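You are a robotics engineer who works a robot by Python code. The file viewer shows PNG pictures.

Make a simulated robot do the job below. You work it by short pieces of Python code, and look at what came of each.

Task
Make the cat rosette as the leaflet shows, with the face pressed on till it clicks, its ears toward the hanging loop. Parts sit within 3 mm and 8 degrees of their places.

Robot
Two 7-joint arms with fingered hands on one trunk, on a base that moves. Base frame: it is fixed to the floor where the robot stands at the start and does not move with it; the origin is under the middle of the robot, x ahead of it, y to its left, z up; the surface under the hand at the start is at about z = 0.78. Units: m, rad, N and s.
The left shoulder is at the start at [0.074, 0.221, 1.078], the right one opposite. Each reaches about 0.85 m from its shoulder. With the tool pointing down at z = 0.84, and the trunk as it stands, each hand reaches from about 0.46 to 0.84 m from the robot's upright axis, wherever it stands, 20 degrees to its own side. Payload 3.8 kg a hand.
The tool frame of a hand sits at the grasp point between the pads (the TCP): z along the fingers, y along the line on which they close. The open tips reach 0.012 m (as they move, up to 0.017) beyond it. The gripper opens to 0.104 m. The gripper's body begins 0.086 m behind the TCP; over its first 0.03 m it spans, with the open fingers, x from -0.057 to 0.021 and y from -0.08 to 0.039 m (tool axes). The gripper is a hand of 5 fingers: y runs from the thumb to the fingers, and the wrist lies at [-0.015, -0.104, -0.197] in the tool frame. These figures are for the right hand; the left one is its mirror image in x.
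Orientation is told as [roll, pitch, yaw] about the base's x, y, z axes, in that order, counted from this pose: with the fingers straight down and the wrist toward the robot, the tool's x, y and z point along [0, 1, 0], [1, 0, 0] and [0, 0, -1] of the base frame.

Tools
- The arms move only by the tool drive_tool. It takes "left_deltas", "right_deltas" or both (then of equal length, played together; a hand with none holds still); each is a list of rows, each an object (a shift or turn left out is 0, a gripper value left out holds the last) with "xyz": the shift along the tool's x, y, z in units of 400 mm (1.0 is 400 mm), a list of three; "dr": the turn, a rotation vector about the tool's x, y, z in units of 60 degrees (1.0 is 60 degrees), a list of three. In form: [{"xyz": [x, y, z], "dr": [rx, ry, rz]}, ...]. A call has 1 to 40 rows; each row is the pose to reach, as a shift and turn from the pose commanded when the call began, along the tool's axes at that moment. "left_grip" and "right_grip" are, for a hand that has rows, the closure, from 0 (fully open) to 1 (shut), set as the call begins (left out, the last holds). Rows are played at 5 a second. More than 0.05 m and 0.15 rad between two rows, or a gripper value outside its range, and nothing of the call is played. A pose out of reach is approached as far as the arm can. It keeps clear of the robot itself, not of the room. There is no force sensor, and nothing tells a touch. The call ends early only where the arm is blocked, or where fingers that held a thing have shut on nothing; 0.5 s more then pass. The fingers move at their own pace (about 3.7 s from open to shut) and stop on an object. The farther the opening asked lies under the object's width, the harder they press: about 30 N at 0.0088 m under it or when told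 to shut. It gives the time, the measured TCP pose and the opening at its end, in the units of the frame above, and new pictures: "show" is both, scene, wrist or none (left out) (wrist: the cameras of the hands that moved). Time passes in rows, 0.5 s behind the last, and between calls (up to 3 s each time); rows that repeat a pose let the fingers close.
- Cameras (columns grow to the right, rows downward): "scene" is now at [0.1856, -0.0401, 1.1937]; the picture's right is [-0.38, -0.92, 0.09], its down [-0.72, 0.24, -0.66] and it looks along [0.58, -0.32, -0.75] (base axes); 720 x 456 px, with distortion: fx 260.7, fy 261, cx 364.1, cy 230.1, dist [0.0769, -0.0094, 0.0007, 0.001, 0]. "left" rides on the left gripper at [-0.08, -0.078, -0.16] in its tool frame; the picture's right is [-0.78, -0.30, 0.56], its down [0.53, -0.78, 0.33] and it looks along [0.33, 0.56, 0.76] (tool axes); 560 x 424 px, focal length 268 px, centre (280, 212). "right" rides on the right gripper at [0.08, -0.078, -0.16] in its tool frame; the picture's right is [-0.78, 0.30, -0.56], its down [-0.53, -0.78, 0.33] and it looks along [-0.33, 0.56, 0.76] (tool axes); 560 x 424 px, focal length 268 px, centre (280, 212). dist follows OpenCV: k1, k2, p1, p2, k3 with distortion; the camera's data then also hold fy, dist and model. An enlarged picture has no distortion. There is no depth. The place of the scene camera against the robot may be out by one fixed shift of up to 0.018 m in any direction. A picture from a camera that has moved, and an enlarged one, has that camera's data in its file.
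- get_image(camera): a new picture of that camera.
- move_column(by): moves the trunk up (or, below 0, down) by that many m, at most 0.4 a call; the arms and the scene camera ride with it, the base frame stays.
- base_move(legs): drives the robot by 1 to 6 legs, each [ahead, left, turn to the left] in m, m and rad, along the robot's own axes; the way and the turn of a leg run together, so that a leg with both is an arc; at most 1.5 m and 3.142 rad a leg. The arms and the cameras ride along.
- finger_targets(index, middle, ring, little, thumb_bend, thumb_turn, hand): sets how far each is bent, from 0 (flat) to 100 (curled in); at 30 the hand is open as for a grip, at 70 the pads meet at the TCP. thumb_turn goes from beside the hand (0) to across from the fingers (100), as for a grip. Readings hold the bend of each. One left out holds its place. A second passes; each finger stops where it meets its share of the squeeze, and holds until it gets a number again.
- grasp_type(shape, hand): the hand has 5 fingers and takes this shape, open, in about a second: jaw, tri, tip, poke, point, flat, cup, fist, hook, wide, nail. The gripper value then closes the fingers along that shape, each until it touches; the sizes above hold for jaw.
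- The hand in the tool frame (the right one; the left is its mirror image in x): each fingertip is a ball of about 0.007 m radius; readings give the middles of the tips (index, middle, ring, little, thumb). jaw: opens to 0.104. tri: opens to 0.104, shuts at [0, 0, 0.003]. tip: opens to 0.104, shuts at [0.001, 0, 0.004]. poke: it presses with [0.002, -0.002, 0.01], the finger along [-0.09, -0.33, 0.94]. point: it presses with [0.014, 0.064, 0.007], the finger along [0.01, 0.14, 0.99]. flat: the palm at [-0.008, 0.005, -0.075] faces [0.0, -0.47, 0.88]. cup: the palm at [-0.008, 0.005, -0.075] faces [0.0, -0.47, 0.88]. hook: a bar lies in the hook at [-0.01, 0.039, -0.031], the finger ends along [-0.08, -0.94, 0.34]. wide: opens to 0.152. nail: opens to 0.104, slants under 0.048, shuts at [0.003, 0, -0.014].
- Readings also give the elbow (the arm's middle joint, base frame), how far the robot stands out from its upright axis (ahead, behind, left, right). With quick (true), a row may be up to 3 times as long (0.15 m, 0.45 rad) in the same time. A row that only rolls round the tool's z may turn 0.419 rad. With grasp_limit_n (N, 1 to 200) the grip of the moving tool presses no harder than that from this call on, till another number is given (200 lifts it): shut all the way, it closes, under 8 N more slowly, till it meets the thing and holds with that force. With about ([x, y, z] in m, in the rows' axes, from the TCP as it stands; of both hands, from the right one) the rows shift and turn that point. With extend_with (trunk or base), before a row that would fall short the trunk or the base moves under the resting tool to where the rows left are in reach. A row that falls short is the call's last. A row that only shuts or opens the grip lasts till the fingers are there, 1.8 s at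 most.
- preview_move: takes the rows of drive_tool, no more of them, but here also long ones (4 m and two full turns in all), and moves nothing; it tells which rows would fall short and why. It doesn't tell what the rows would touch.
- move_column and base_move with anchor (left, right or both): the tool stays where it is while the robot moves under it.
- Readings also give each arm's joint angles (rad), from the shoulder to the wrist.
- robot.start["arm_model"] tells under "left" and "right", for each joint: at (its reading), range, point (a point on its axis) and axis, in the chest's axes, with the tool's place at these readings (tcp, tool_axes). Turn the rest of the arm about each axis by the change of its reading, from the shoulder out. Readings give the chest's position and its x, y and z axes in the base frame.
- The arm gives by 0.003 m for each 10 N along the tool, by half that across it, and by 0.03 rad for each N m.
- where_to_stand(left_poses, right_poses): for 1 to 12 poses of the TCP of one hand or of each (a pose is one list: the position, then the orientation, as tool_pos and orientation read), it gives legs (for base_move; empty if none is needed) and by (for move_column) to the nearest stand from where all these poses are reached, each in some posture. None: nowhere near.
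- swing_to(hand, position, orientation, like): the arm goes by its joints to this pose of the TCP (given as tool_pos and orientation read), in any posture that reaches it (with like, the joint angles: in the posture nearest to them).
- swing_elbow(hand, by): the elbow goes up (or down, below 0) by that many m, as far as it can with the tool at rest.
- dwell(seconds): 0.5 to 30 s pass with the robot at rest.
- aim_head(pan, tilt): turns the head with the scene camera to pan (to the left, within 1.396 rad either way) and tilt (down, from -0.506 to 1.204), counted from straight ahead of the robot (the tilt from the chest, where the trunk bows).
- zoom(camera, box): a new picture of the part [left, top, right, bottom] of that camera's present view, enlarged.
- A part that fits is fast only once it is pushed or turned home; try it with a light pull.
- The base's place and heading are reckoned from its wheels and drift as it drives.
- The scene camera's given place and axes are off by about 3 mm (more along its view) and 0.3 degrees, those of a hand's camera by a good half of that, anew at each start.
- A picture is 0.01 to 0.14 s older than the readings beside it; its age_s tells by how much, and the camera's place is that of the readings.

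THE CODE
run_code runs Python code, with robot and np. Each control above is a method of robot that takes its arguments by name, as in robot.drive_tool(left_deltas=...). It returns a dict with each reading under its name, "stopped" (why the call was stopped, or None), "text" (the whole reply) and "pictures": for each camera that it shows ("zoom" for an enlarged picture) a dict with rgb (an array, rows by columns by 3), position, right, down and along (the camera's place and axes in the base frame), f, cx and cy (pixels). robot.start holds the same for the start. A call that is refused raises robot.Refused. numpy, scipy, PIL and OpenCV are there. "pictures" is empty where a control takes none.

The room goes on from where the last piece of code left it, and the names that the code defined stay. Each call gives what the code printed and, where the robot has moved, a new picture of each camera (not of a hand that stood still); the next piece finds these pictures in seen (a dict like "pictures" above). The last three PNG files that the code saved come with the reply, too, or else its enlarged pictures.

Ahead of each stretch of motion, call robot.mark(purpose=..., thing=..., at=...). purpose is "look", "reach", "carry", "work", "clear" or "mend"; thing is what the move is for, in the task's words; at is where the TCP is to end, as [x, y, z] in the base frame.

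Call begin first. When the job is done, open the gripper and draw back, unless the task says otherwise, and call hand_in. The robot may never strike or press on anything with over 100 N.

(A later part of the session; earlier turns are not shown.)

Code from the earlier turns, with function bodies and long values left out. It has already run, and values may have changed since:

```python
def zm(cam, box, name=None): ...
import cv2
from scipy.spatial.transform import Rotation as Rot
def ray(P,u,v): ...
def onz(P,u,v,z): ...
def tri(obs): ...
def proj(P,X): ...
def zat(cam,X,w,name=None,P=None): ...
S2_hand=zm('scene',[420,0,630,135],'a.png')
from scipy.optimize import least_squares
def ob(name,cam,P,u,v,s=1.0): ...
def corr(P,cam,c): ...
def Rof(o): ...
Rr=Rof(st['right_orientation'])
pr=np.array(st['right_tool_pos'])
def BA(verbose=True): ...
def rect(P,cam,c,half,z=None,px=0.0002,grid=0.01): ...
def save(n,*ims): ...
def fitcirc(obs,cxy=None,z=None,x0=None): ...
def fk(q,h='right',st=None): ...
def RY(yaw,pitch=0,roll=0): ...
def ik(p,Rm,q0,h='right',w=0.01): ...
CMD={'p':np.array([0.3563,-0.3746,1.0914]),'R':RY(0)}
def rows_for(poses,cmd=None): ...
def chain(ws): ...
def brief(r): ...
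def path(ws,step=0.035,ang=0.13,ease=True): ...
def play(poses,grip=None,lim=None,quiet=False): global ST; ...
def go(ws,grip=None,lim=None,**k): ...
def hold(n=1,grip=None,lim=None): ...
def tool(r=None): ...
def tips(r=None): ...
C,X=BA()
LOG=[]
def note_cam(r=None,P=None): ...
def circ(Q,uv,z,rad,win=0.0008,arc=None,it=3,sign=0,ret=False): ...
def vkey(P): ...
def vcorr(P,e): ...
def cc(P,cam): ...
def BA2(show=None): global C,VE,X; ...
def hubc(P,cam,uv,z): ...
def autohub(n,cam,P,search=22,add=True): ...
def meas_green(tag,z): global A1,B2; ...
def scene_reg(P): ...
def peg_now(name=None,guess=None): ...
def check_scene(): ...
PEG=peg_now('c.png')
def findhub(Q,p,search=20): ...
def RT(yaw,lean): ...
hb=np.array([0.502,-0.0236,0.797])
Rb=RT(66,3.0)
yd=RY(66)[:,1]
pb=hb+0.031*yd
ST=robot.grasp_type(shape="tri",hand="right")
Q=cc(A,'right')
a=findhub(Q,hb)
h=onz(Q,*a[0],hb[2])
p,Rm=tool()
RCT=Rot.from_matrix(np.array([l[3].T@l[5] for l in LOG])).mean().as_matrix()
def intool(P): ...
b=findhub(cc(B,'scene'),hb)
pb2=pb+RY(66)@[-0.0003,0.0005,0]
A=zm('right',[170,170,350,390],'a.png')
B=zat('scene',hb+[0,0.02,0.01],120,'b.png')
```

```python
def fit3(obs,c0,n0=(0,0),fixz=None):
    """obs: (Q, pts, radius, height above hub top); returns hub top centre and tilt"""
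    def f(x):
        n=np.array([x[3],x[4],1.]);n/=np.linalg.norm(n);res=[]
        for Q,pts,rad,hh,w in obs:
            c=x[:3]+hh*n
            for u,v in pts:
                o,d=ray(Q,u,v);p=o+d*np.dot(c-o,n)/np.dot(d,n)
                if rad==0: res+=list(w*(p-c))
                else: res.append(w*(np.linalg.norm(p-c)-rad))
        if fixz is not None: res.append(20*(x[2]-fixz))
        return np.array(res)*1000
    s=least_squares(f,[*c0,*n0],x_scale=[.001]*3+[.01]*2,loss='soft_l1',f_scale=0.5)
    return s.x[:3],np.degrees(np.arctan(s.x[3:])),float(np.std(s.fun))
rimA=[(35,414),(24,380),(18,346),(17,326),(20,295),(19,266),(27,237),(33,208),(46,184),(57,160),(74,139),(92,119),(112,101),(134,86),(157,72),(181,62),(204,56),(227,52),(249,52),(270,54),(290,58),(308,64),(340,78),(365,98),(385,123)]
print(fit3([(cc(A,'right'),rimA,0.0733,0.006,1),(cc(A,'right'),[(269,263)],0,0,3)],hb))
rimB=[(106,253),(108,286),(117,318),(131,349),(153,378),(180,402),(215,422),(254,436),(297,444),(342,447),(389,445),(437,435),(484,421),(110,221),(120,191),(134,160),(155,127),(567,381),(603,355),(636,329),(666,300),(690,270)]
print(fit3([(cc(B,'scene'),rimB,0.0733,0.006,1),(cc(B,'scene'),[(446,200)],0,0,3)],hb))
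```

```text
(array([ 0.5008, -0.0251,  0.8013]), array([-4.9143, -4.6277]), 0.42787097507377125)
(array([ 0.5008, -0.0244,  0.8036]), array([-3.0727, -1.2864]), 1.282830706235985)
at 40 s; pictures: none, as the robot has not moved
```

```python
r=play([(pb2+RY(66)@[0.0005,0.0,0.002],Rb)])
print(tips())
A=zm('right',[170,170,350,390],'a.png');B=zat('scene',hb+[0,0.01,0.01],130,'b.png')
```

```text
t 40.7 stop None pos [0.5144, 0.0051, 0.8033] ori [ 0.   -2.75 66.06] w 0.087 bend [36.0, 36.0, 95.0, 96.0, 37.0, 99.0]
 tips [[0.0093, 0.0511, 0.0041], [-0.0088, 0.0506, 0.0042], [-0.0254, -0.0071, -0.0547], [-0.036, -0.0089, -0.0616], [-0.0008, -0.0526, 0.0035]] 
 q [-1.084, 2.562, 1.009, 1.792, 1.768, -0.431, -0.079] elbow [0.3258, -0.3617, 1.1312] chest [0.0328, -0.0008, 1.0893] base [0.0008, 0.0023, -0.004] cmd [0.5146 0.0053 0.8005]
[[ 0.5267  0.0557  0.8017]
 [ 0.543   0.0479  0.8015]
 [ 0.5337 -0.0141  0.8576]
 [ 0.5425 -0.0203  0.8644]
 [ 0.4939 -0.0431  0.7973]]
at 41 s; pictures: scene, a.png, b.png
```

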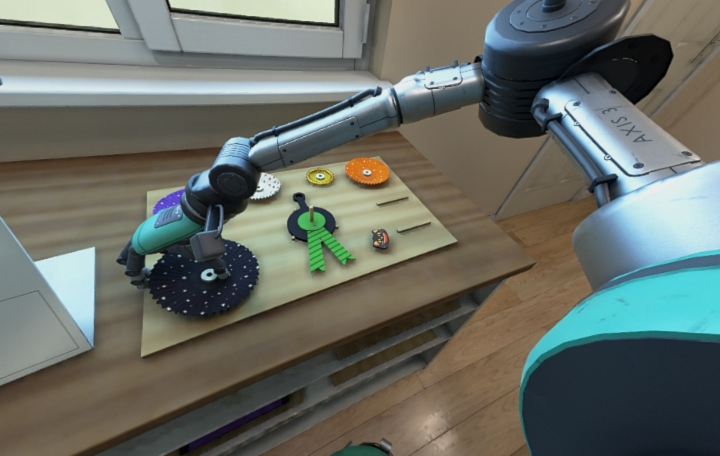

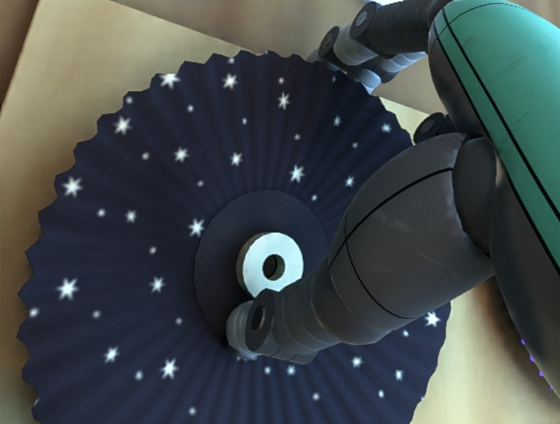

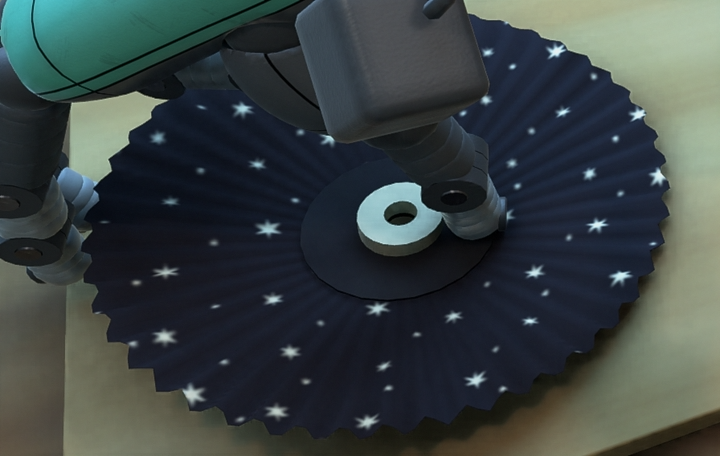

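```python
robot.mark(purpose="mend",thing="black fan",at=[0.5150,0.0050,0.8052])
r=play([([0.5150,0.0048,0.8052],Rb)])
print(tips())
A=zm('right',[170,170,350,390],'a.png');B=zat('scene',hb+[0,0.01,0.01],130,'b.png')
```

```text
t 41.3 stop None pos [0.5157, 0.0048, 0.8054] ori [ 0.06 -2.92 66.06] w 0.0843 bend [36.0, 36.0, 95.0, 96.0, 39.0, 98.0]
 tips [[0.0093, 0.0511, 0.0041], [-0.0088, 0.0506, 0.0042], [-0.0254, -0.0071, -0.0547], [-0.036, -0.0089, -0.0616], [0.0005, -0.0507, 0.0026]] 
 q [-1.08, 2.557, 1.014, 1.794, 1.777, -0.436, -0.086] elbow [0.3253, -0.3604, 1.1366] chest [0.0342, -0.0001, 1.0873] base [0.0008, 0.0023, -0.004] cmd [0.515  0.0048 0.8052]
[[ 0.528   0.0554  0.8039]
 [ 0.5443  0.0476  0.8038]
 [ 0.535  -0.0146  0.8596]
 [ 0.5438 -0.0208  0.8664]
 [ 0.4947 -0.0412  0.8002]]
at 41 s; pictures: scene, a.png, b.png
```

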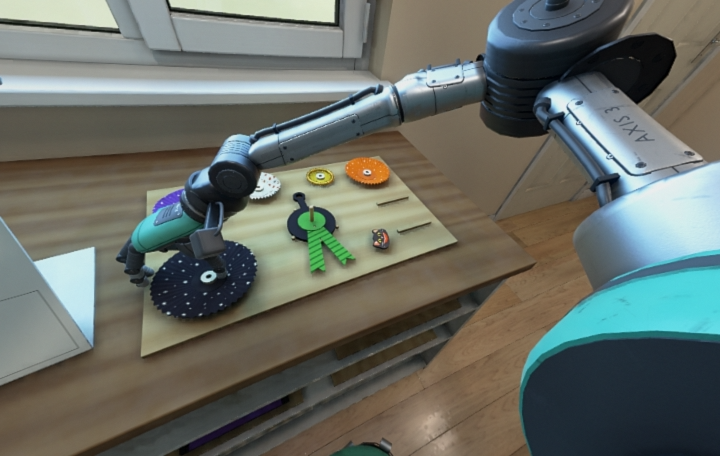

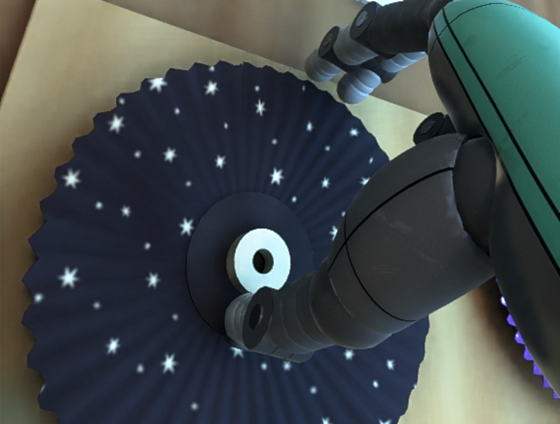

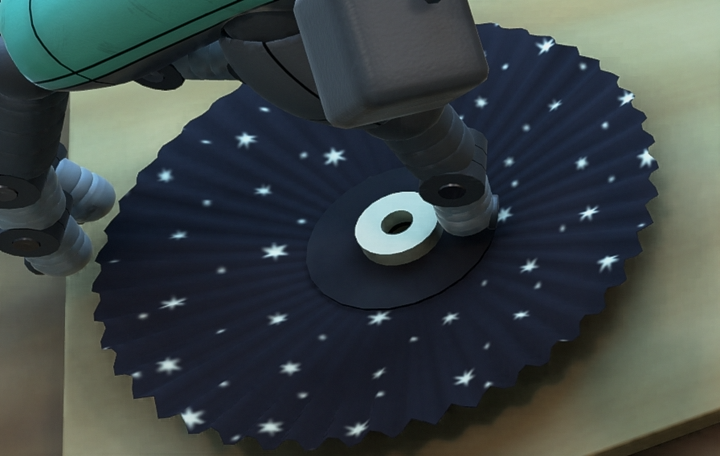

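```python
robot.mark(purpose="reach",thing="black fan",at=[0.5148,0.0050,0.804])
r=play([([0.5147,0.0049,0.8039],Rb)],quiet=True)
r=hold(1,grip=0.33,lim=5)
print(tips())
A=zm('right',[170,170,350,390],'a.png');B=zat('scene',hb+[0,0.01,0.01],130,'b.png')
```

```text
t 42.9 stop None pos [0.5168, 0.0033, 0.8059] ori [ 0.   -2.75 66.06] w 0.0759 bend [41.0, 40.0, 98.0, 99.0, 41.0, 99.0]
 tips [[0.0085, 0.0444, 0.0041], [-0.009, 0.0448, 0.0038], [-0.0253, -0.0071, -0.0586], [-0.0363, -0.0087, -0.0655], [0.0001, -0.0463, 0.0032]] 
 q [-1.082, 2.559, 1.012, 1.792, 1.775, -0.436, -0.086] elbow [0.3253, -0.3604, 1.1366] chest [0.034, -0.0001, 1.0873] base [0.0008, 0.0023, -0.004] cmd [0.5147 0.0049 0.8039]
[[ 0.5271  0.0475  0.8039]
 [ 0.5433  0.0407  0.8043]
 [ 0.5359 -0.016   0.8641]
 [ 0.5452 -0.0222  0.8709]
 [ 0.498  -0.0388  0.8005]]
at 43 s; pictures: scene, right, a.png, b.png
```

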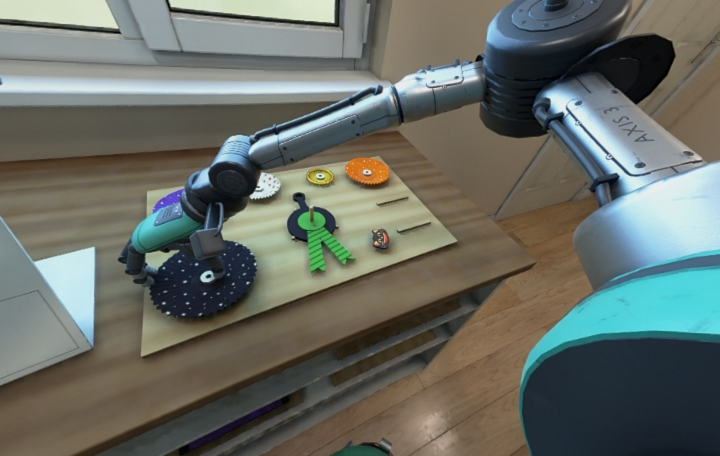

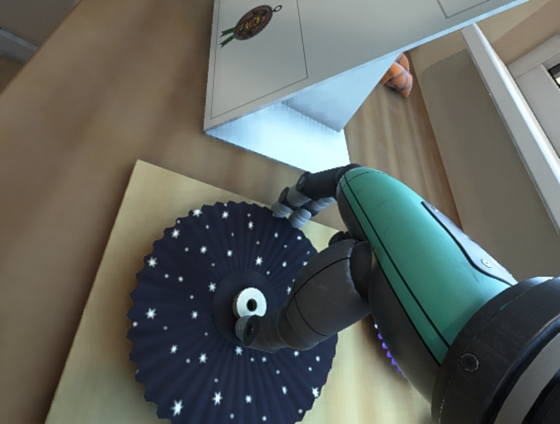

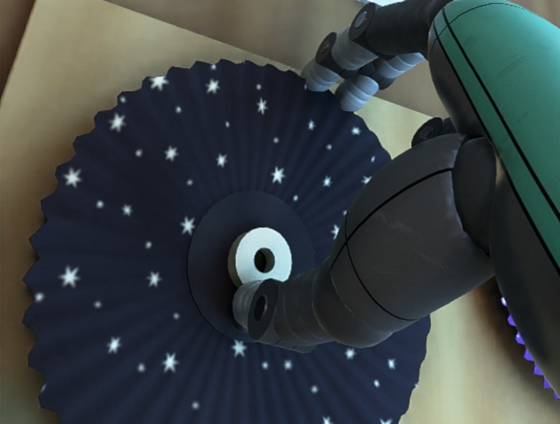

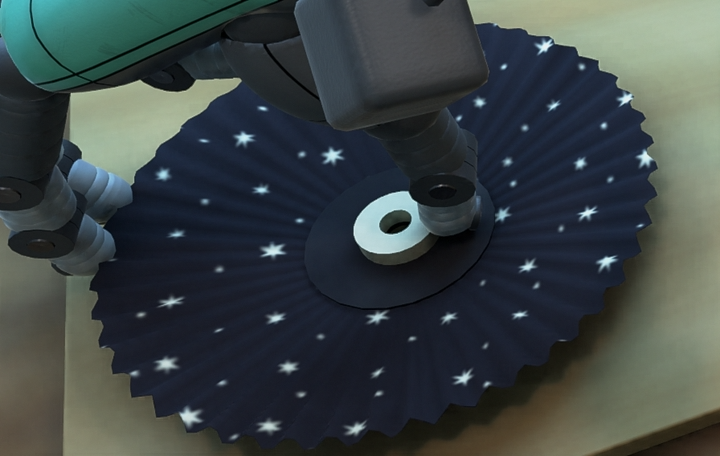

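```python
A_ref=A
robot.mark(purpose="carry",thing="black fan",at=[float(PEG[0]+0.01),float(PEG[1]+0.03),0.816])
p=CMD['p'].copy()
r=play([(p+[0,0,d],Rb) for d in(0.004,0.010,0.018)])
A=zm('right',[170,170,350,390],'a.png');B=zat('scene',hb+[0,0.01,0.01],140,'b.png')
```

```text
t 44.0 stop None pos [0.5148, 0.0056, 0.8229] ori [ 0.11 -2.81 66.  ] w 0.0696 bend [44.0, 43.0, 100.0, 100.0, 43.0, 99.0]
 tips [[0.0093, 0.0407, 0.0032], [-0.0093, 0.0427, 0.0035], [-0.0257, -0.0048, -0.0634], [-0.0352, -0.0066, -0.069], [0.0003, -0.0411, 0.0032]] 
 q [-1.051, 2.546, 1.031, 1.81, 1.798, -0.466, -0.084] elbow [0.3203, -0.3656, 1.1445] chest [0.0341, -0.0001, 1.0873] base [0.0008, 0.0023, -0.004] cmd [0.5147 0.0049 0.8219]
at 44 s; pictures: scene, right, a.png, b.png
```

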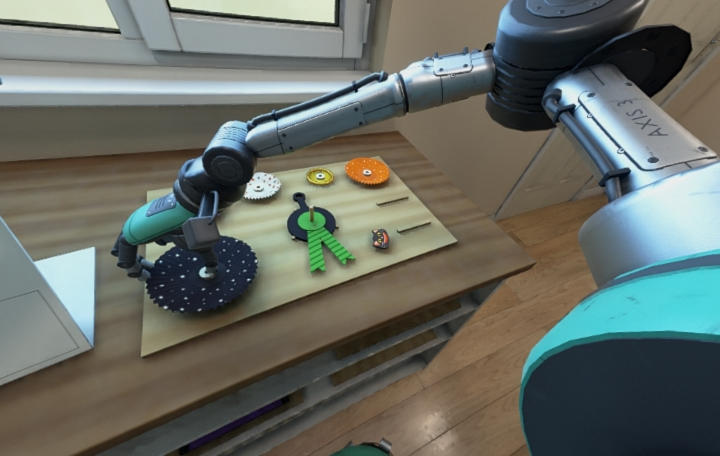

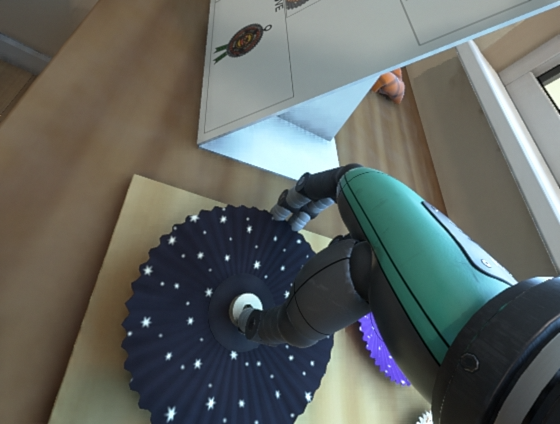

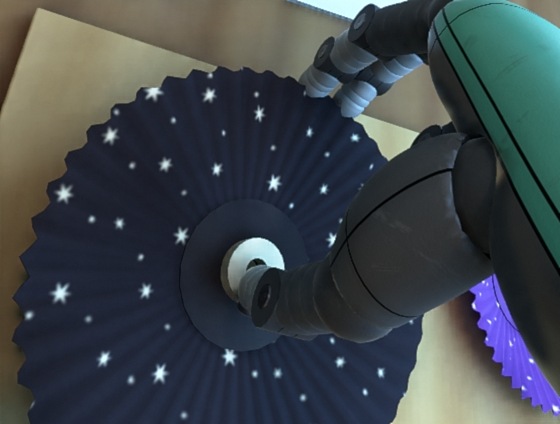

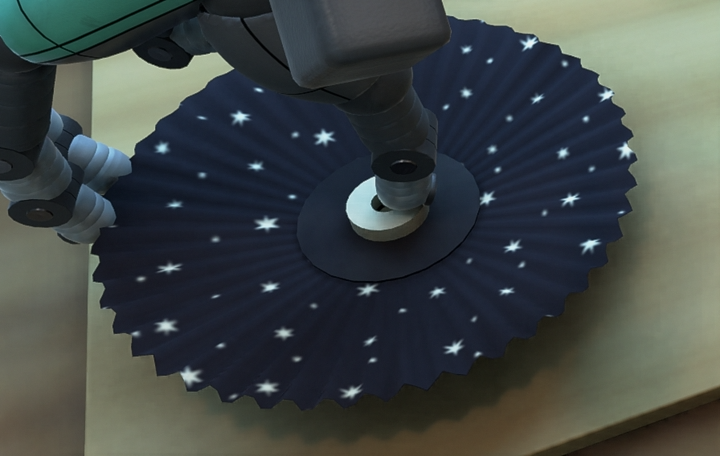

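```python
robot.mark(purpose="mend",thing="black fan",at=[0.5147,0.0049,0.812])
r=play([([0.5147,0.0049,0.816],Rb),([0.5147,0.0049,0.812],Rb)],quiet=True)
r=play([([0.5147,0.0049,0.813],Rb),([0.5147,0.0049,0.815],Rb),([0.5147,0.0049,0.82],Rb),([0.514,0.003,0.83],RT(63,2))],grip=0.1)
ST=robot.grasp_type(shape="nail",hand="right")
Rb=RY(58)
robot.mark(purpose="reach",thing="black fan",at=[0.502,-0.0236,0.79])
r=go([([0.504,-0.024,0.815],Rb)],grip=0.69,step=0.008)
print(tips())
A=zm('right',[210,190,350,330],'a.png');B=zat('scene',hb+[0,0.0,0.025],120,'b.png')
```

```text
t 46.2 stop None pos [0.5163, 0.0029, 0.8303] ori [ 0.17 -2.01 62.85] w 0.0945 bend [34.0, 34.0, 95.0, 96.0, 33.0, 98.0]
 tips [[0.0089, 0.0543, 0.0041], [-0.0086, 0.0543, 0.0042], [-0.0252, -0.0062, -0.0562], [-0.0367, -0.0079, -0.0623], [-0.0002, -0.0547, 0.003]] 
 q [-1.0, 2.562, 0.998, 1.826, 1.759, -0.464, 0.035] elbow [0.3241, -0.3606, 1.1509] chest [0.0341, 0.0001, 1.0873] base [0.0008, 0.0023, -0.004] cmd [0.514 0.003 0.83 ]
t 48.7 stop None pos [0.5051, -0.0249, 0.8145] ori [ 0.06  0.   57.93] w 0.0342 bend [69.0, 93.0, 95.0, 96.0, 45.0, 100.0]
 tips [[0.0018, 0.0229, -0.0131], [-0.0094, -0.0037, -0.0472], [-0.0248, -0.0062, -0.0549], [-0.0356, -0.0077, -0.062], [0.0005, -0.0261, -0.0149]] 
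 q [-0.934, 2.529, 0.892, 1.908, 1.618, -0.431, 0.237] elbow [0.3118, -0.3705, 1.1642] chest [0.0343, -0.0, 1.0873] base [0.0008, 0.0023, -0.004] cmd [ 0.504 -0.024  0.815]
[[ 0.5157 -0.0045  0.8276]
 [ 0.5111 -0.0331  0.8617]
 [ 0.5229 -0.0434  0.8694]
 [ 0.5312 -0.0504  0.8765]
 [ 0.4908 -0.0468  0.8294]]
at 49 s; pictures: scene, right, a.png, b.png
```

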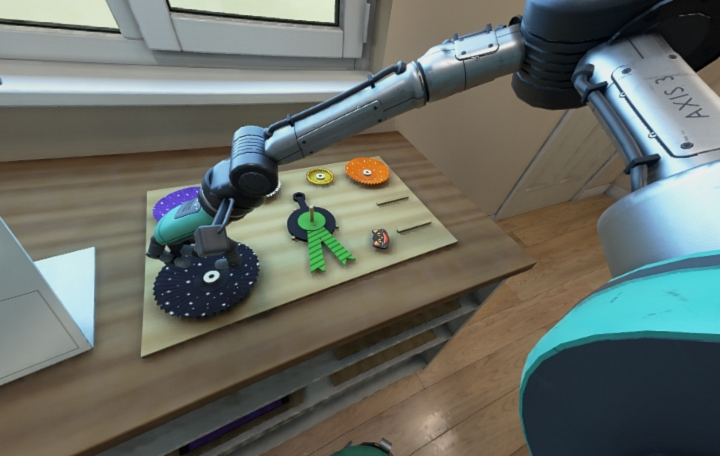

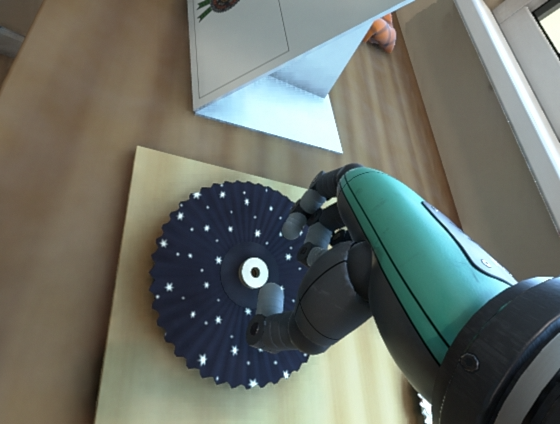

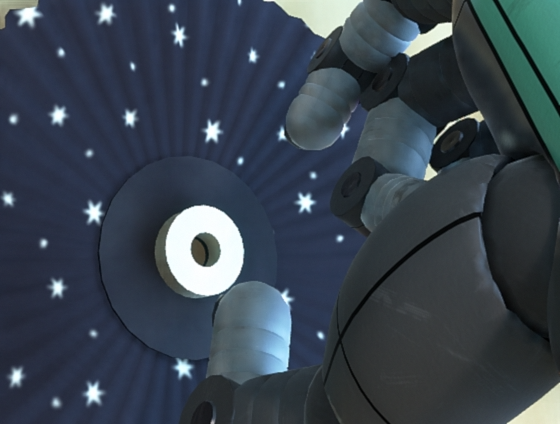

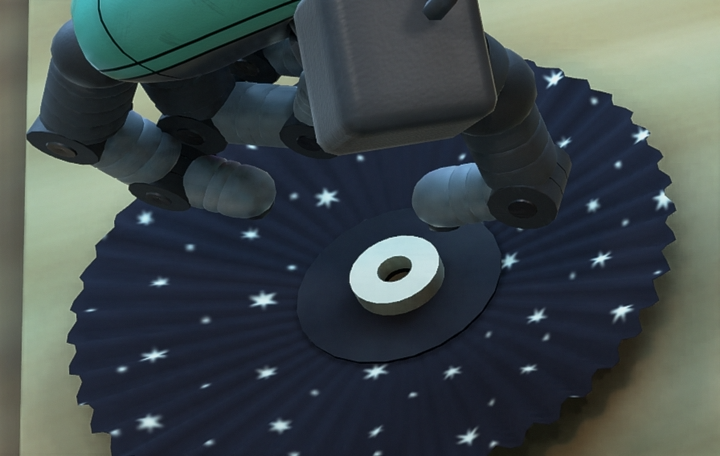

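```python
def inplane(Q,u,v,p,Rm,x):
    o,d=ray(Q,u,v);o=Rm.T@(o-p);d=Rm.T@d;return o+d*(x-o[0])/d[0]
Bw=zat('scene',np.array([0.5012,-0.0223,0.797])+[0,0,0.03],170,None)
pw,Rw=np.array([0.5035,-0.024,0.8253]),RT(70,2.5)
Q=cc(Bw,'scene')
j=inplane(Q,527,166,pw,Rw,0.008);t=inplane(Q,577,181,pw,Rw,0.0005);print('wide thumb',j,t,np.degrees(np.arctan2(-(t-j)[1],(t-j)[2])))
for n,u,v,x in(('pip',73,181,0.014),('dip',62,221,0.013),('tip',81,231,0.006)): print(n,inplane(Q,u,v,pw,Rw,x))
Q=cc(S2_hand,'scene');j=inplane(Q,449,325,pr,Rr,0.008);t=inplane(Q,440,403,pr,Rr,0.0005);print('open thumb',j,t,np.degrees(np.arctan2(-(t-j)[1],(t-j)[2])))
p,Rm=tool();Q=cc(B,'scene')
for n,u,v,x in(('thumb ip',521,208,0.008),('thumb ball',438,196,0.0005),('nail front',431,228,0.0005),('idx dip',158,199,0.009),('idx ball',251,190,0.002)): print(n,inplane(Q,u,v,p,Rm,x))
b=findhub(Q,hb,search=40);print(b,onz(Q,*b[0],0.797))
im=cv2.resize(B['rgb'][130:330,170:580],None,fx=3,fy=3,interpolation=cv2.INTER_CUBIC);im=(255*(im/255.)**0.6).astype(np.uint8);save('a.png',im)
```

```text
wide thumb [ 0.008  -0.0639 -0.0301] [ 0.0005 -0.0785 -0.0097] 35.63860029891705
pip [ 0.014   0.0671 -0.047 ]
dip [ 0.013   0.0781 -0.0259]
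tip [ 0.006   0.0801 -0.0109]
open thumb [ 0.008  -0.0516 -0.0192] [ 0.0005 -0.0585  0.0018] 17.981522256739858
thumb ip [ 0.008  -0.0473 -0.0209]
thumb ball [ 0.0005 -0.0226 -0.0138]
nail front [ 0.0005 -0.017   0.0011]
idx dip [ 0.009   0.0407 -0.0185]
idx ball [ 0.002   0.0228 -0.0145]
(array([394.1042, 268.3899]), np.float64(4.26), 0.03, 72) [ 0.5002 -0.0267  0.797 ]
at 49 s; pictures: a.png
```

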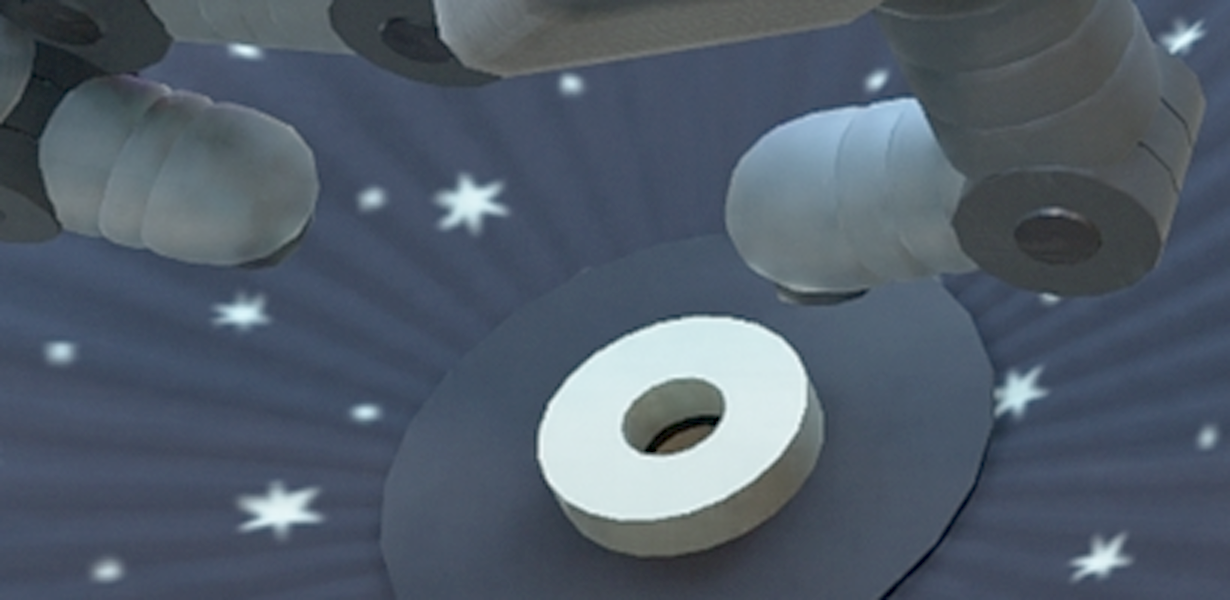

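```python
for n,y in(('white',60),('gold',55),('orange',45)):
    p=X[n]+[0,0,0.01]
    print(n,robot.preview_move(right_deltas=rows_for([([0.54,-0.22,0.87],RY(70)),(p+[0,0,0.05],RY(y)),(p,RY(y))]))['text'])
    for q0 in (np.array(ST['right_joint angles']),np.array([1.5,0.8,-1.3,1.5,1.6,-1.1,-0.5])):
        q,e=ik(p,RY(y),q0);print('   ',q.round(2),round(e,4),fk(q)[2][3].round(2))
for p,Rm in(([0.515,0.003,0.83],RT(64,7)),([0.55,-0.195,0.85],RT(72,0))):
  for q0 in ([1.15,0.67,-1.02,1.86,1.27,-1.18,-0.24],[1.7,0.7,-1.5,1.86,1.5,-0.8,-0.24],[2.1,0.6,-2.1,1.86,1.7,-0.5,-0.24]):
    q,e=ik(np.array(p),Rm,np.array(q0));print(q.round(2),round(e,4),fk(q)[2][3].round(2))
```

```text
white right hand would fall short: row 2, 3 (row 2: joint 1, 2 at its end (1 is at the shoulder); short by 0.022 m and 0.017 rad; another posture of the arm reaches the last pose; with extend_with the robot looks for a place from which the rows are in reach)
right fingertips at the last pose, as now bent (base frame): [[0.708, -0.146, 0.822], [0.704, -0.174, 0.855], [0.717, -0.185, 0.863], [0.726, -0.191, 0.87], [0.684, -0.188, 0.823]]
    [-1.15  2.57  0.94  1.09  2.56 -0.68 -1.01] 0.2213 [ 0.33 -0.36  1.11]
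    [ 1.51  0.49 -1.21  0.83  1.71 -1.11 -0.87] 0.0002 [ 0.34 -0.33  1.01]
gold right hand would fall short: row 3 (row 3: joint 1, 5 at its end (1 is at the shoulder); short by 0.008 m and 0.0 rad; another posture of the arm reaches the last pose; with extend_with the robot looks for a place from which the rows are in reach)
right fingertips at the last pose, as now bent (base frame): [[0.695, -0.296, 0.822], [0.689, -0.324, 0.855], [0.7, -0.336, 0.863], [0.709, -0.343, 0.87], [0.668, -0.336, 0.823]]
    [-1.15  2.5   0.75  0.81  2.86 -0.92 -1.31] 0.0369 [ 0.32 -0.38  1.11]
    [ 1.49  0.69 -1.13  0.76  1.79 -1.2  -1.05] 0.0002 [ 0.31 -0.39  1.02]
orange every row is in reach
right fingertips at the last pose, as now bent (base frame): [[0.664, -0.42, 0.821], [0.653, -0.447, 0.854], [0.662, -0.46, 0.862], [0.67, -0.469, 0.869], [0.631, -0.455, 0.822]]
    [-1.15  2.31  0.74  0.76  2.86 -0.97 -1.34] 0.0086 [ 0.28 -0.42  1.1 ]
    [ 1.44  0.89 -1.09  0.75  1.84 -1.21 -1.09] 0.0002 [ 0.27 -0.43  1.02]
[ 1.13  0.64 -0.99  1.87  1.19 -1.08 -0.12] 0.0 [ 0.28 -0.37  0.94]
[ 1.6   0.75 -1.53  1.87  1.41 -0.75 -0.  ] 0.0 [ 0.3  -0.4   1.03]
[ 1.94  0.71 -1.93  1.87  1.59 -0.52  0.02] 0.0001 [ 0.31 -0.39  1.1 ]
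[ 1.16  0.92 -0.82  1.64  1.63 -1.31 -0.72] 0.0001 [ 0.24 -0.44  0.98]
[ 1.58  1.04 -1.38  1.64  1.89 -1.09 -0.77] 0.0001 [ 0.24 -0.46  1.05]
[ 1.9   1.04 -1.79  1.64  2.09 -0.95 -0.84] 0.0001 [ 0.25 -0.46  1.09]
at 49 s; pictures: scene
```

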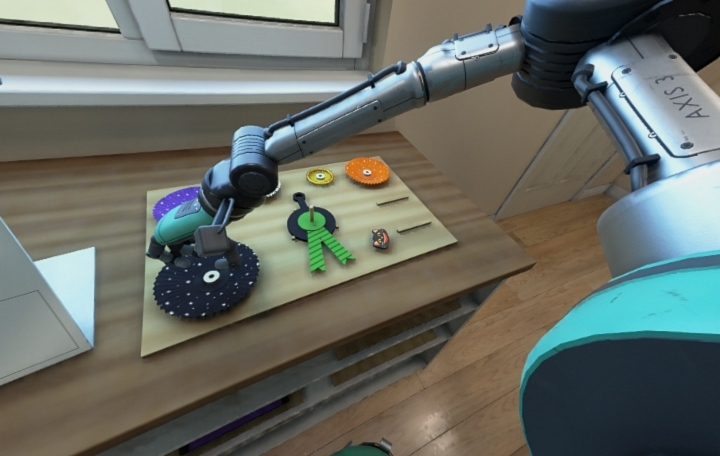

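```python
hb=np.array([0.5002,-0.0267,0.797])
Rb=RT(66,6.5);yd=RY(66)[:,1]
pb=hb+0.0315*yd
q0,_=ik(np.array([0.504,-0.03,0.88]),RY(58),np.array(ST['right_joint angles']));print(q0)
for like in ([1.6,0.75,-1.53,1.87,1.41,-0.75,0.],[1.13,0.64,-0.99,1.87,1.19,-1.08,-0.12],[1.94,0.71,-1.93,1.87,1.59,-0.52,0.02]):
    q1,e=ik(np.array([pb[0],pb[1],0.88]),Rb,np.array(like));print(q1.round(2))
    for t in np.linspace(0,1,7):
        a,b,pts=fk(q0+(q1-q0)*t);print('  ',a.round(3),b[:,2].round(2),pts[5].round(2))
```

```text
[-0.8791  2.4312  1.0329  1.943   1.7467 -0.6086  0.1361]
[ 1.66  0.76 -1.46  1.88  1.52 -0.86 -0.05]
   [ 0.504 -0.03   0.88 ] [ 0.  0. -1.] [ 0.46 -0.13  1.08]
   [ 0.563 -0.232  0.923] [ 0.1  -0.13 -0.99] [ 0.47 -0.28  1.12]
   [ 0.549 -0.36   0.928] [ 0.11 -0.07 -0.99] [ 0.44 -0.4   1.12]
   [ 0.536 -0.366  0.889] [ 0.11  0.12 -0.99] [ 0.42 -0.43  1.07]
   [ 0.549 -0.262  0.862] [ 0.07  0.3  -0.95] [ 0.45 -0.38  1.03]
   [ 0.547 -0.112  0.871] [ 0.01  0.31 -0.95] [ 0.48 -0.25  1.03]
   [0.513 0.002 0.88 ] [ 0.05  0.1  -0.99] [ 0.48 -0.12  1.06]
[ 1.23  0.63 -0.95  1.88  1.28 -1.17 -0.12]
   [ 0.504 -0.03   0.88 ] [ 0.  0. -1.] [ 0.46 -0.13  1.08]
   [ 0.561 -0.228  0.917] [ 0.09 -0.15 -0.98] [ 0.47 -0.27  1.12]
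   [ 0.544 -0.36   0.918] [ 0.08 -0.14 -0.99] [ 0.44 -0.39  1.11]
   [ 0.523 -0.384  0.874] [ 0.04  0.   -1.  ] [ 0.42 -0.43  1.07]
   [ 0.531 -0.3    0.835] [ 0.    0.16 -0.99] [ 0.44 -0.39  1.02]
   [ 0.54  -0.151  0.842] [-0.02  0.21 -0.98] [ 0.48 -0.27  1.02]
   [0.513 0.002 0.88 ] [ 0.05  0.1  -0.99] [ 0.48 -0.12  1.06]
[ 1.94  0.75 -1.78  1.88  1.68 -0.68 -0.06]
   [ 0.504 -0.03   0.88 ] [ 0.  0. -1.] [ 0.46 -0.13  1.08]
   [ 0.565 -0.239  0.926] [ 0.11 -0.11 -0.99] [ 0.47 -0.29  1.12]
   [ 0.55  -0.362  0.932] [ 0.14 -0.   -0.99] [ 0.43 -0.41  1.11]
   [ 0.544 -0.349  0.894] [ 0.15  0.23 -0.96] [ 0.42 -0.43  1.06]
   [ 0.558 -0.226  0.876] [ 0.09  0.41 -0.91] [ 0.45 -0.36  1.02]
   [ 0.544 -0.077  0.887] [ 0.    0.39 -0.92] [ 0.48 -0.23  1.04]
   [0.513 0.002 0.88 ] [ 0.05  0.1  -0.99] [ 0.48 -0.12  1.06]
at 49 s; pictures: none, as the robot has not moved
```

```python
Rb=RT(60,6.5);yd=RY(60)[:,1]
pb=hb+0.0308*yd;pb[2]=0.8065
robot.mark(purpose="reach",thing="black fan",at=pb.tolist())
ST=robot.grasp_type(shape="tri",hand="right");print(tips())
r=play([(hb*[1,1,0]+0.018*yd+[0,0,0.821],RT(59,4)),(pb+0.002*yd+[0,0,0.013],Rb),(pb+0.001*yd+[0,0,0.007],Rb),(pb+[0,0,0.003],Rb),(pb+[0,0,0.001],Rb),(pb,Rb)],grip=0.16)
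print(tips())
A=zm('right',[170,170,350,390],'a.png');B=zat('scene',hb+[0,0.01,0.01],130,'b.png')
```

```text
[[ 0.5286  0.0272  0.8113]
 [ 0.5398  0.0147  0.8107]
 [ 0.5229 -0.0439  0.8706]
 [ 0.5313 -0.0502  0.8767]
 [ 0.4727 -0.0733  0.813 ]]
t 51.4 stop None pos [0.515, 0.0013, 0.8082] ori [ 0.23 -6.36 59.87] w 0.0878 bend [36.0, 37.0, 95.0, 96.0, 37.0, 98.0]
 tips [[0.009, 0.0506, 0.0038], [-0.0096, 0.0514, 0.0034], [-0.0254, -0.0066, -0.055], [-0.0354, -0.0078, -0.0604], [-0.0001, -0.0522, 0.0025]] 
 q [-0.995, 2.557, 0.899, 1.868, 1.541, -0.298, 0.262] elbow [0.3174, -0.3607, 1.1546] chest [0.0341, -0.0001, 1.0873] base [0.0008, 0.0023, -0.004] cmd [ 0.5156 -0.      0.8065]
[[ 0.5327  0.0497  0.8101]
 [ 0.5491  0.041   0.8105]
 [ 0.5308 -0.0225  0.862 ]
 [ 0.5386 -0.0291  0.8672]
 [ 0.4892 -0.0434  0.7999]]
at 51 s; pictures: scene, right, a.png, b.png
```

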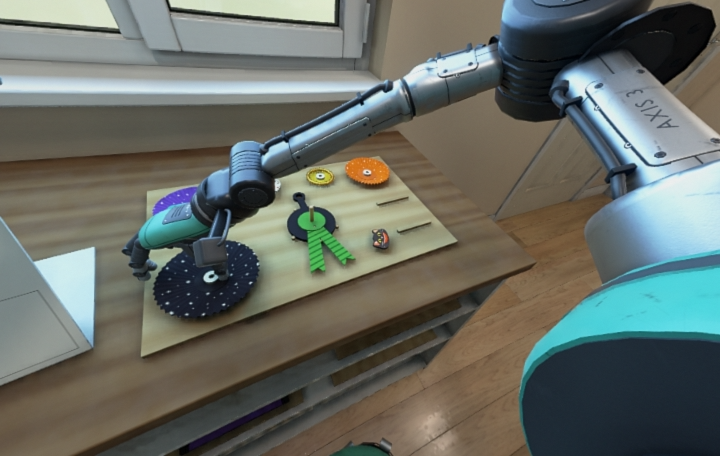

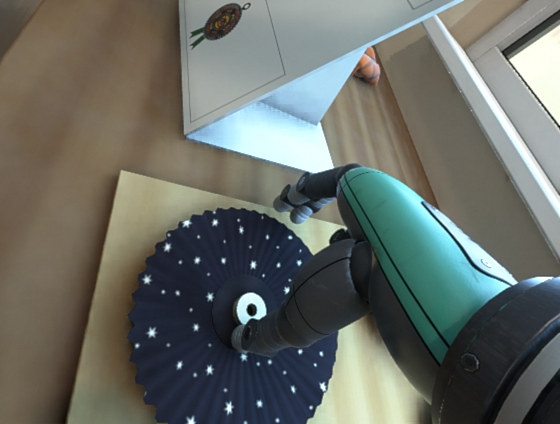

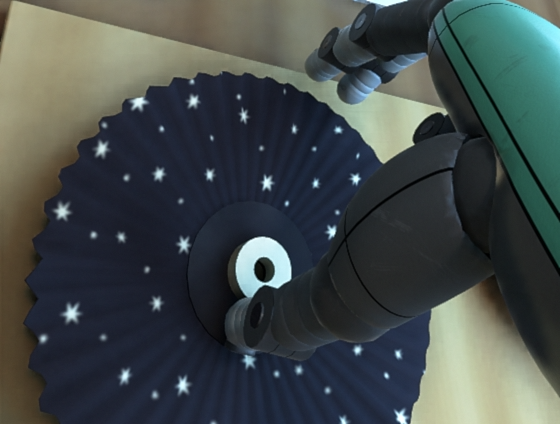

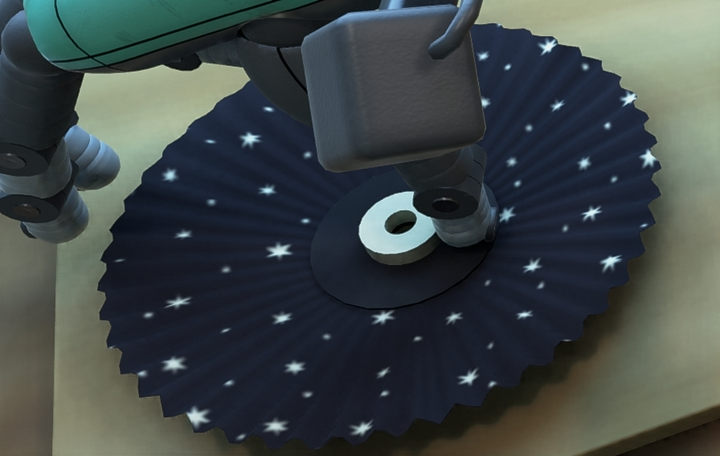

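```python
Bz=zm('scene',[150,238,270,314],None);im=cv2.resize(Bz['rgb'][150:310,280:500],None,fx=4,fy=4,interpolation=cv2.INTER_CUBIC);save('a.png',(255*(im/255.)**0.6).astype(np.uint8))
Az=zm('right',[200,285,294,365],None);save('b.png',(255*(Az['rgb']/255.)**0.6).astype(np.uint8))
Q=cc(B,'scene');p,Rm=tool();a=findhub(cc(A,'right'),hb);b=findhub(Q,hb);print(a,b)
tb=proj(Q,tips()[4])[0];print('thumb px',tb)
for z in (0.003,0.005,0.007,0.009,0.011):
    h=onz(intool(A),*a[0],z);hw=p+Rm@h;print(z,h,'ball above hub',round(tips()[4][2]-hw[2],4),proj(Q,hw)[0]-tb,'seen',b[0]-[463,222])
```

```text
(array([264.0681, 269.1633]), np.float64(4.16), 0.059, 72) (array([400.2039, 221.6493]), np.float64(4.25), 0.03, 72)
thumb px [467.565 220.816]
0.003 [ 0.0014 -0.0348  0.003 ] ball above hub -0.0014 [-65.4209   0.5507] seen [-62.7961  -0.3507]
0.005 [ 0.0005 -0.0343  0.005 ] ball above hub 0.0005 [-65.1466   1.4951] seen [-62.7961  -0.3507]
0.007 [-0.0005 -0.0338  0.007 ] ball above hub 0.0024 [-64.8747   2.431 ] seen [-62.7961  -0.3507]
0.009 [-0.0014 -0.0332  0.009 ] ball above hub 0.0044 [-64.6053   3.3587] seen [-62.7961  -0.3507]
0.011 [-0.0024 -0.0327  0.011 ] ball above hub 0.0063 [-64.3382   4.2782] seen [-62.7961  -0.3507]
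at 51 s; pictures: a.png, b.png
```

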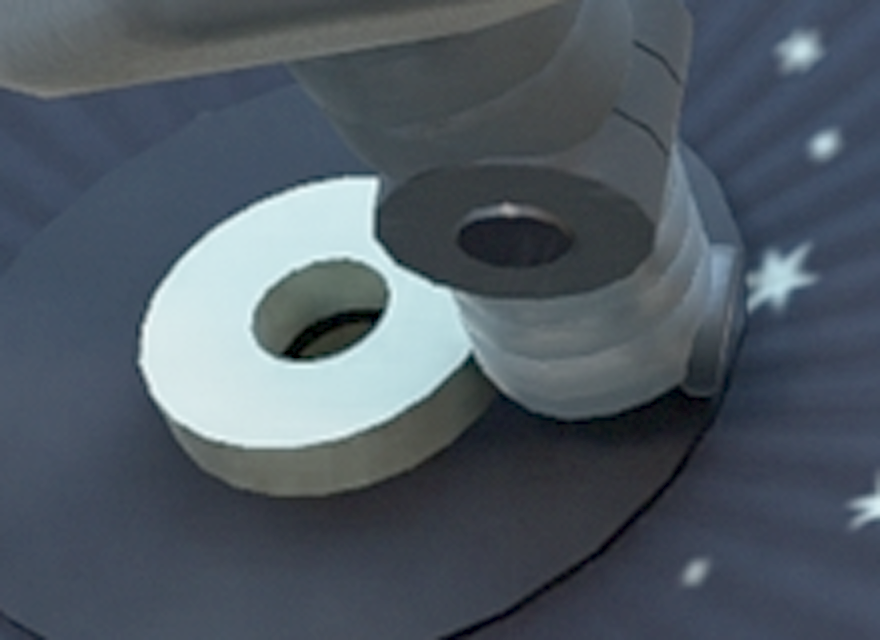

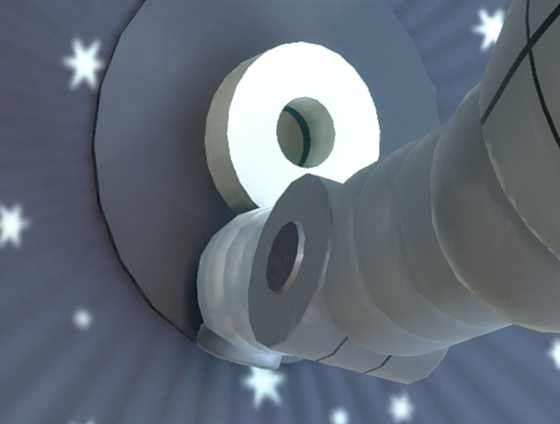

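```python
Rb=RT(60,4.0)
pb[2]=0.8032
r=play([(pb+[0,0,0.001],RT(60,5)),(pb,Rb)])
print(tips())
A=zm('right',[170,170,350,390],'a.png');B=zat('scene',hb+[0,0.01,0.01],130,'b.png')
Az=zm('right',[200,285,294,365],None);save('c.png',(255*(Az['rgb']/255.)**0.6).astype(np.uint8))
```

```text
t 52.3 stop None pos [0.516, 0.0007, 0.8031] ori [-0.06 -3.9  59.93] w 0.0878 bend [36.0, 37.0, 95.0, 96.0, 37.0, 98.0]
 tips [[0.009, 0.0506, 0.0038], [-0.0096, 0.0514, 0.0034], [-0.0254, -0.0066, -0.055], [-0.0354, -0.0078, -0.0604], [-0.0001, -0.0522, 0.0025]] 
 q [-1.033, 2.566, 0.942, 1.843, 1.55, -0.368, 0.239] elbow [0.3235, -0.3591, 1.1473] chest [0.0328, 0.0009, 1.0891] base [0.0008, 0.0023, -0.004] cmd [ 0.5156 -0.      0.8032]
[[ 0.5336  0.0491  0.8027]
 [ 0.5501  0.0405  0.8032]
 [ 0.5328 -0.0209  0.8575]
 [ 0.5406 -0.0273  0.8629]
 [ 0.4901 -0.0443  0.7971]]
at 52 s; pictures: scene, right, a.png, b.png, c.png
```

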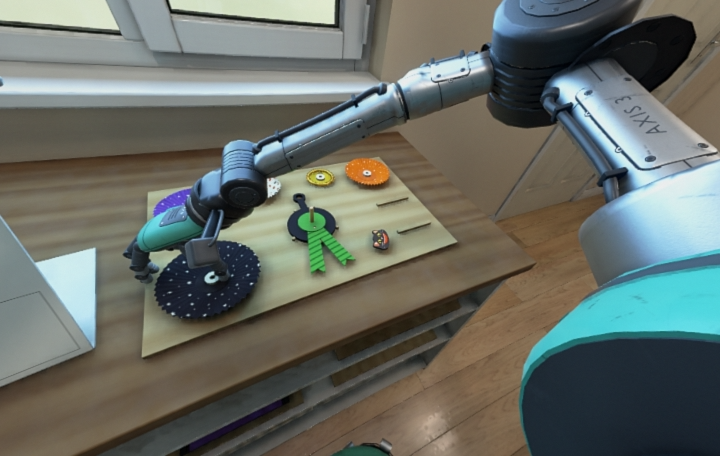

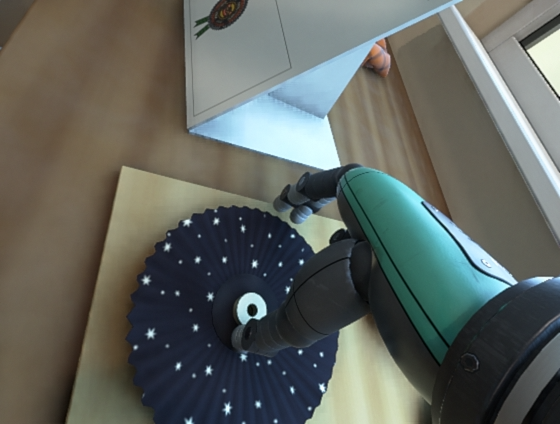

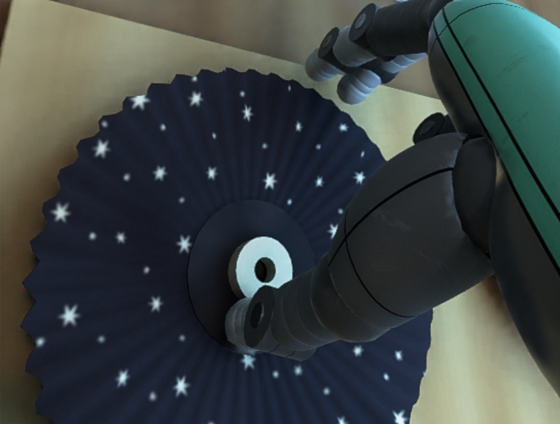

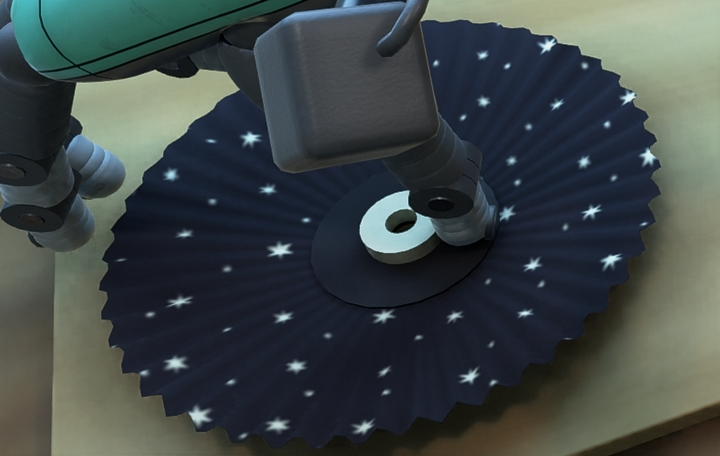

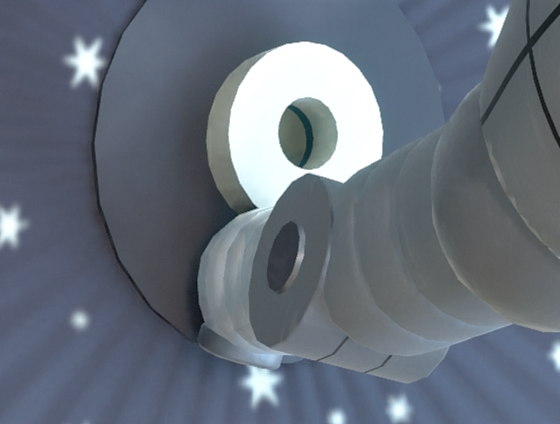

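```python
Rb=RT(60,3.0)
pb[2]=0.8045
r=play([(pb,Rb)],quiet=True)
r=hold(1,grip=0.28,lim=2)
print(tips())
A=zm('right',[170,170,350,390],'a.png');B=zat('scene',hb+[0,0.01,0.01],130,'b.png')
Az=zm('right',[200,285,294,365],None);Af=zm('right',[245,165,339,245],None);save('c.png',(255*(Az['rgb']/255.)**0.6).astype(np.uint8),(255*(Af['rgb']/255.)**0.6).astype(np.uint8))
print(proj(intool(Af),np.array(ST['right_fingertips'])[:2]),proj(intool(Az),np.array(ST['right_fingertips'])[4]))
```

```text
t 54.0 stop None pos [0.5174, 0.0014, 0.8045] ori [-0.06 -2.86 59.93] w 0.0775 bend [39.0, 39.0, 97.0, 98.0, 41.0, 99.0]
 tips [[0.009, 0.047, 0.0044], [-0.009, 0.0473, 0.0029], [-0.0245, -0.0069, -0.0576], [-0.0364, -0.0087, -0.0644], [0.0005, -0.0466, 0.0032]] 
 q [-1.035, 2.566, 0.965, 1.838, 1.576, -0.405, 0.216] elbow [0.3254, -0.3613, 1.1444] chest [0.0348, -0.0004, 1.0874] base [0.0008, 0.0023, -0.004] cmd [ 0.5156 -0.      0.8045]
[[ 0.5332  0.0467  0.8024]
 [ 0.5489  0.0379  0.804 ]
 [ 0.5337 -0.0193  0.8617]
 [ 0.5429 -0.0271  0.8684]
 [ 0.4937 -0.0385  0.799 ]]
[[210.4641 225.6923]
 [305.1964 282.8579]] [[275.5206 231.8368]]
at 54 s; pictures: scene, right, a.png, b.png, c.png
```

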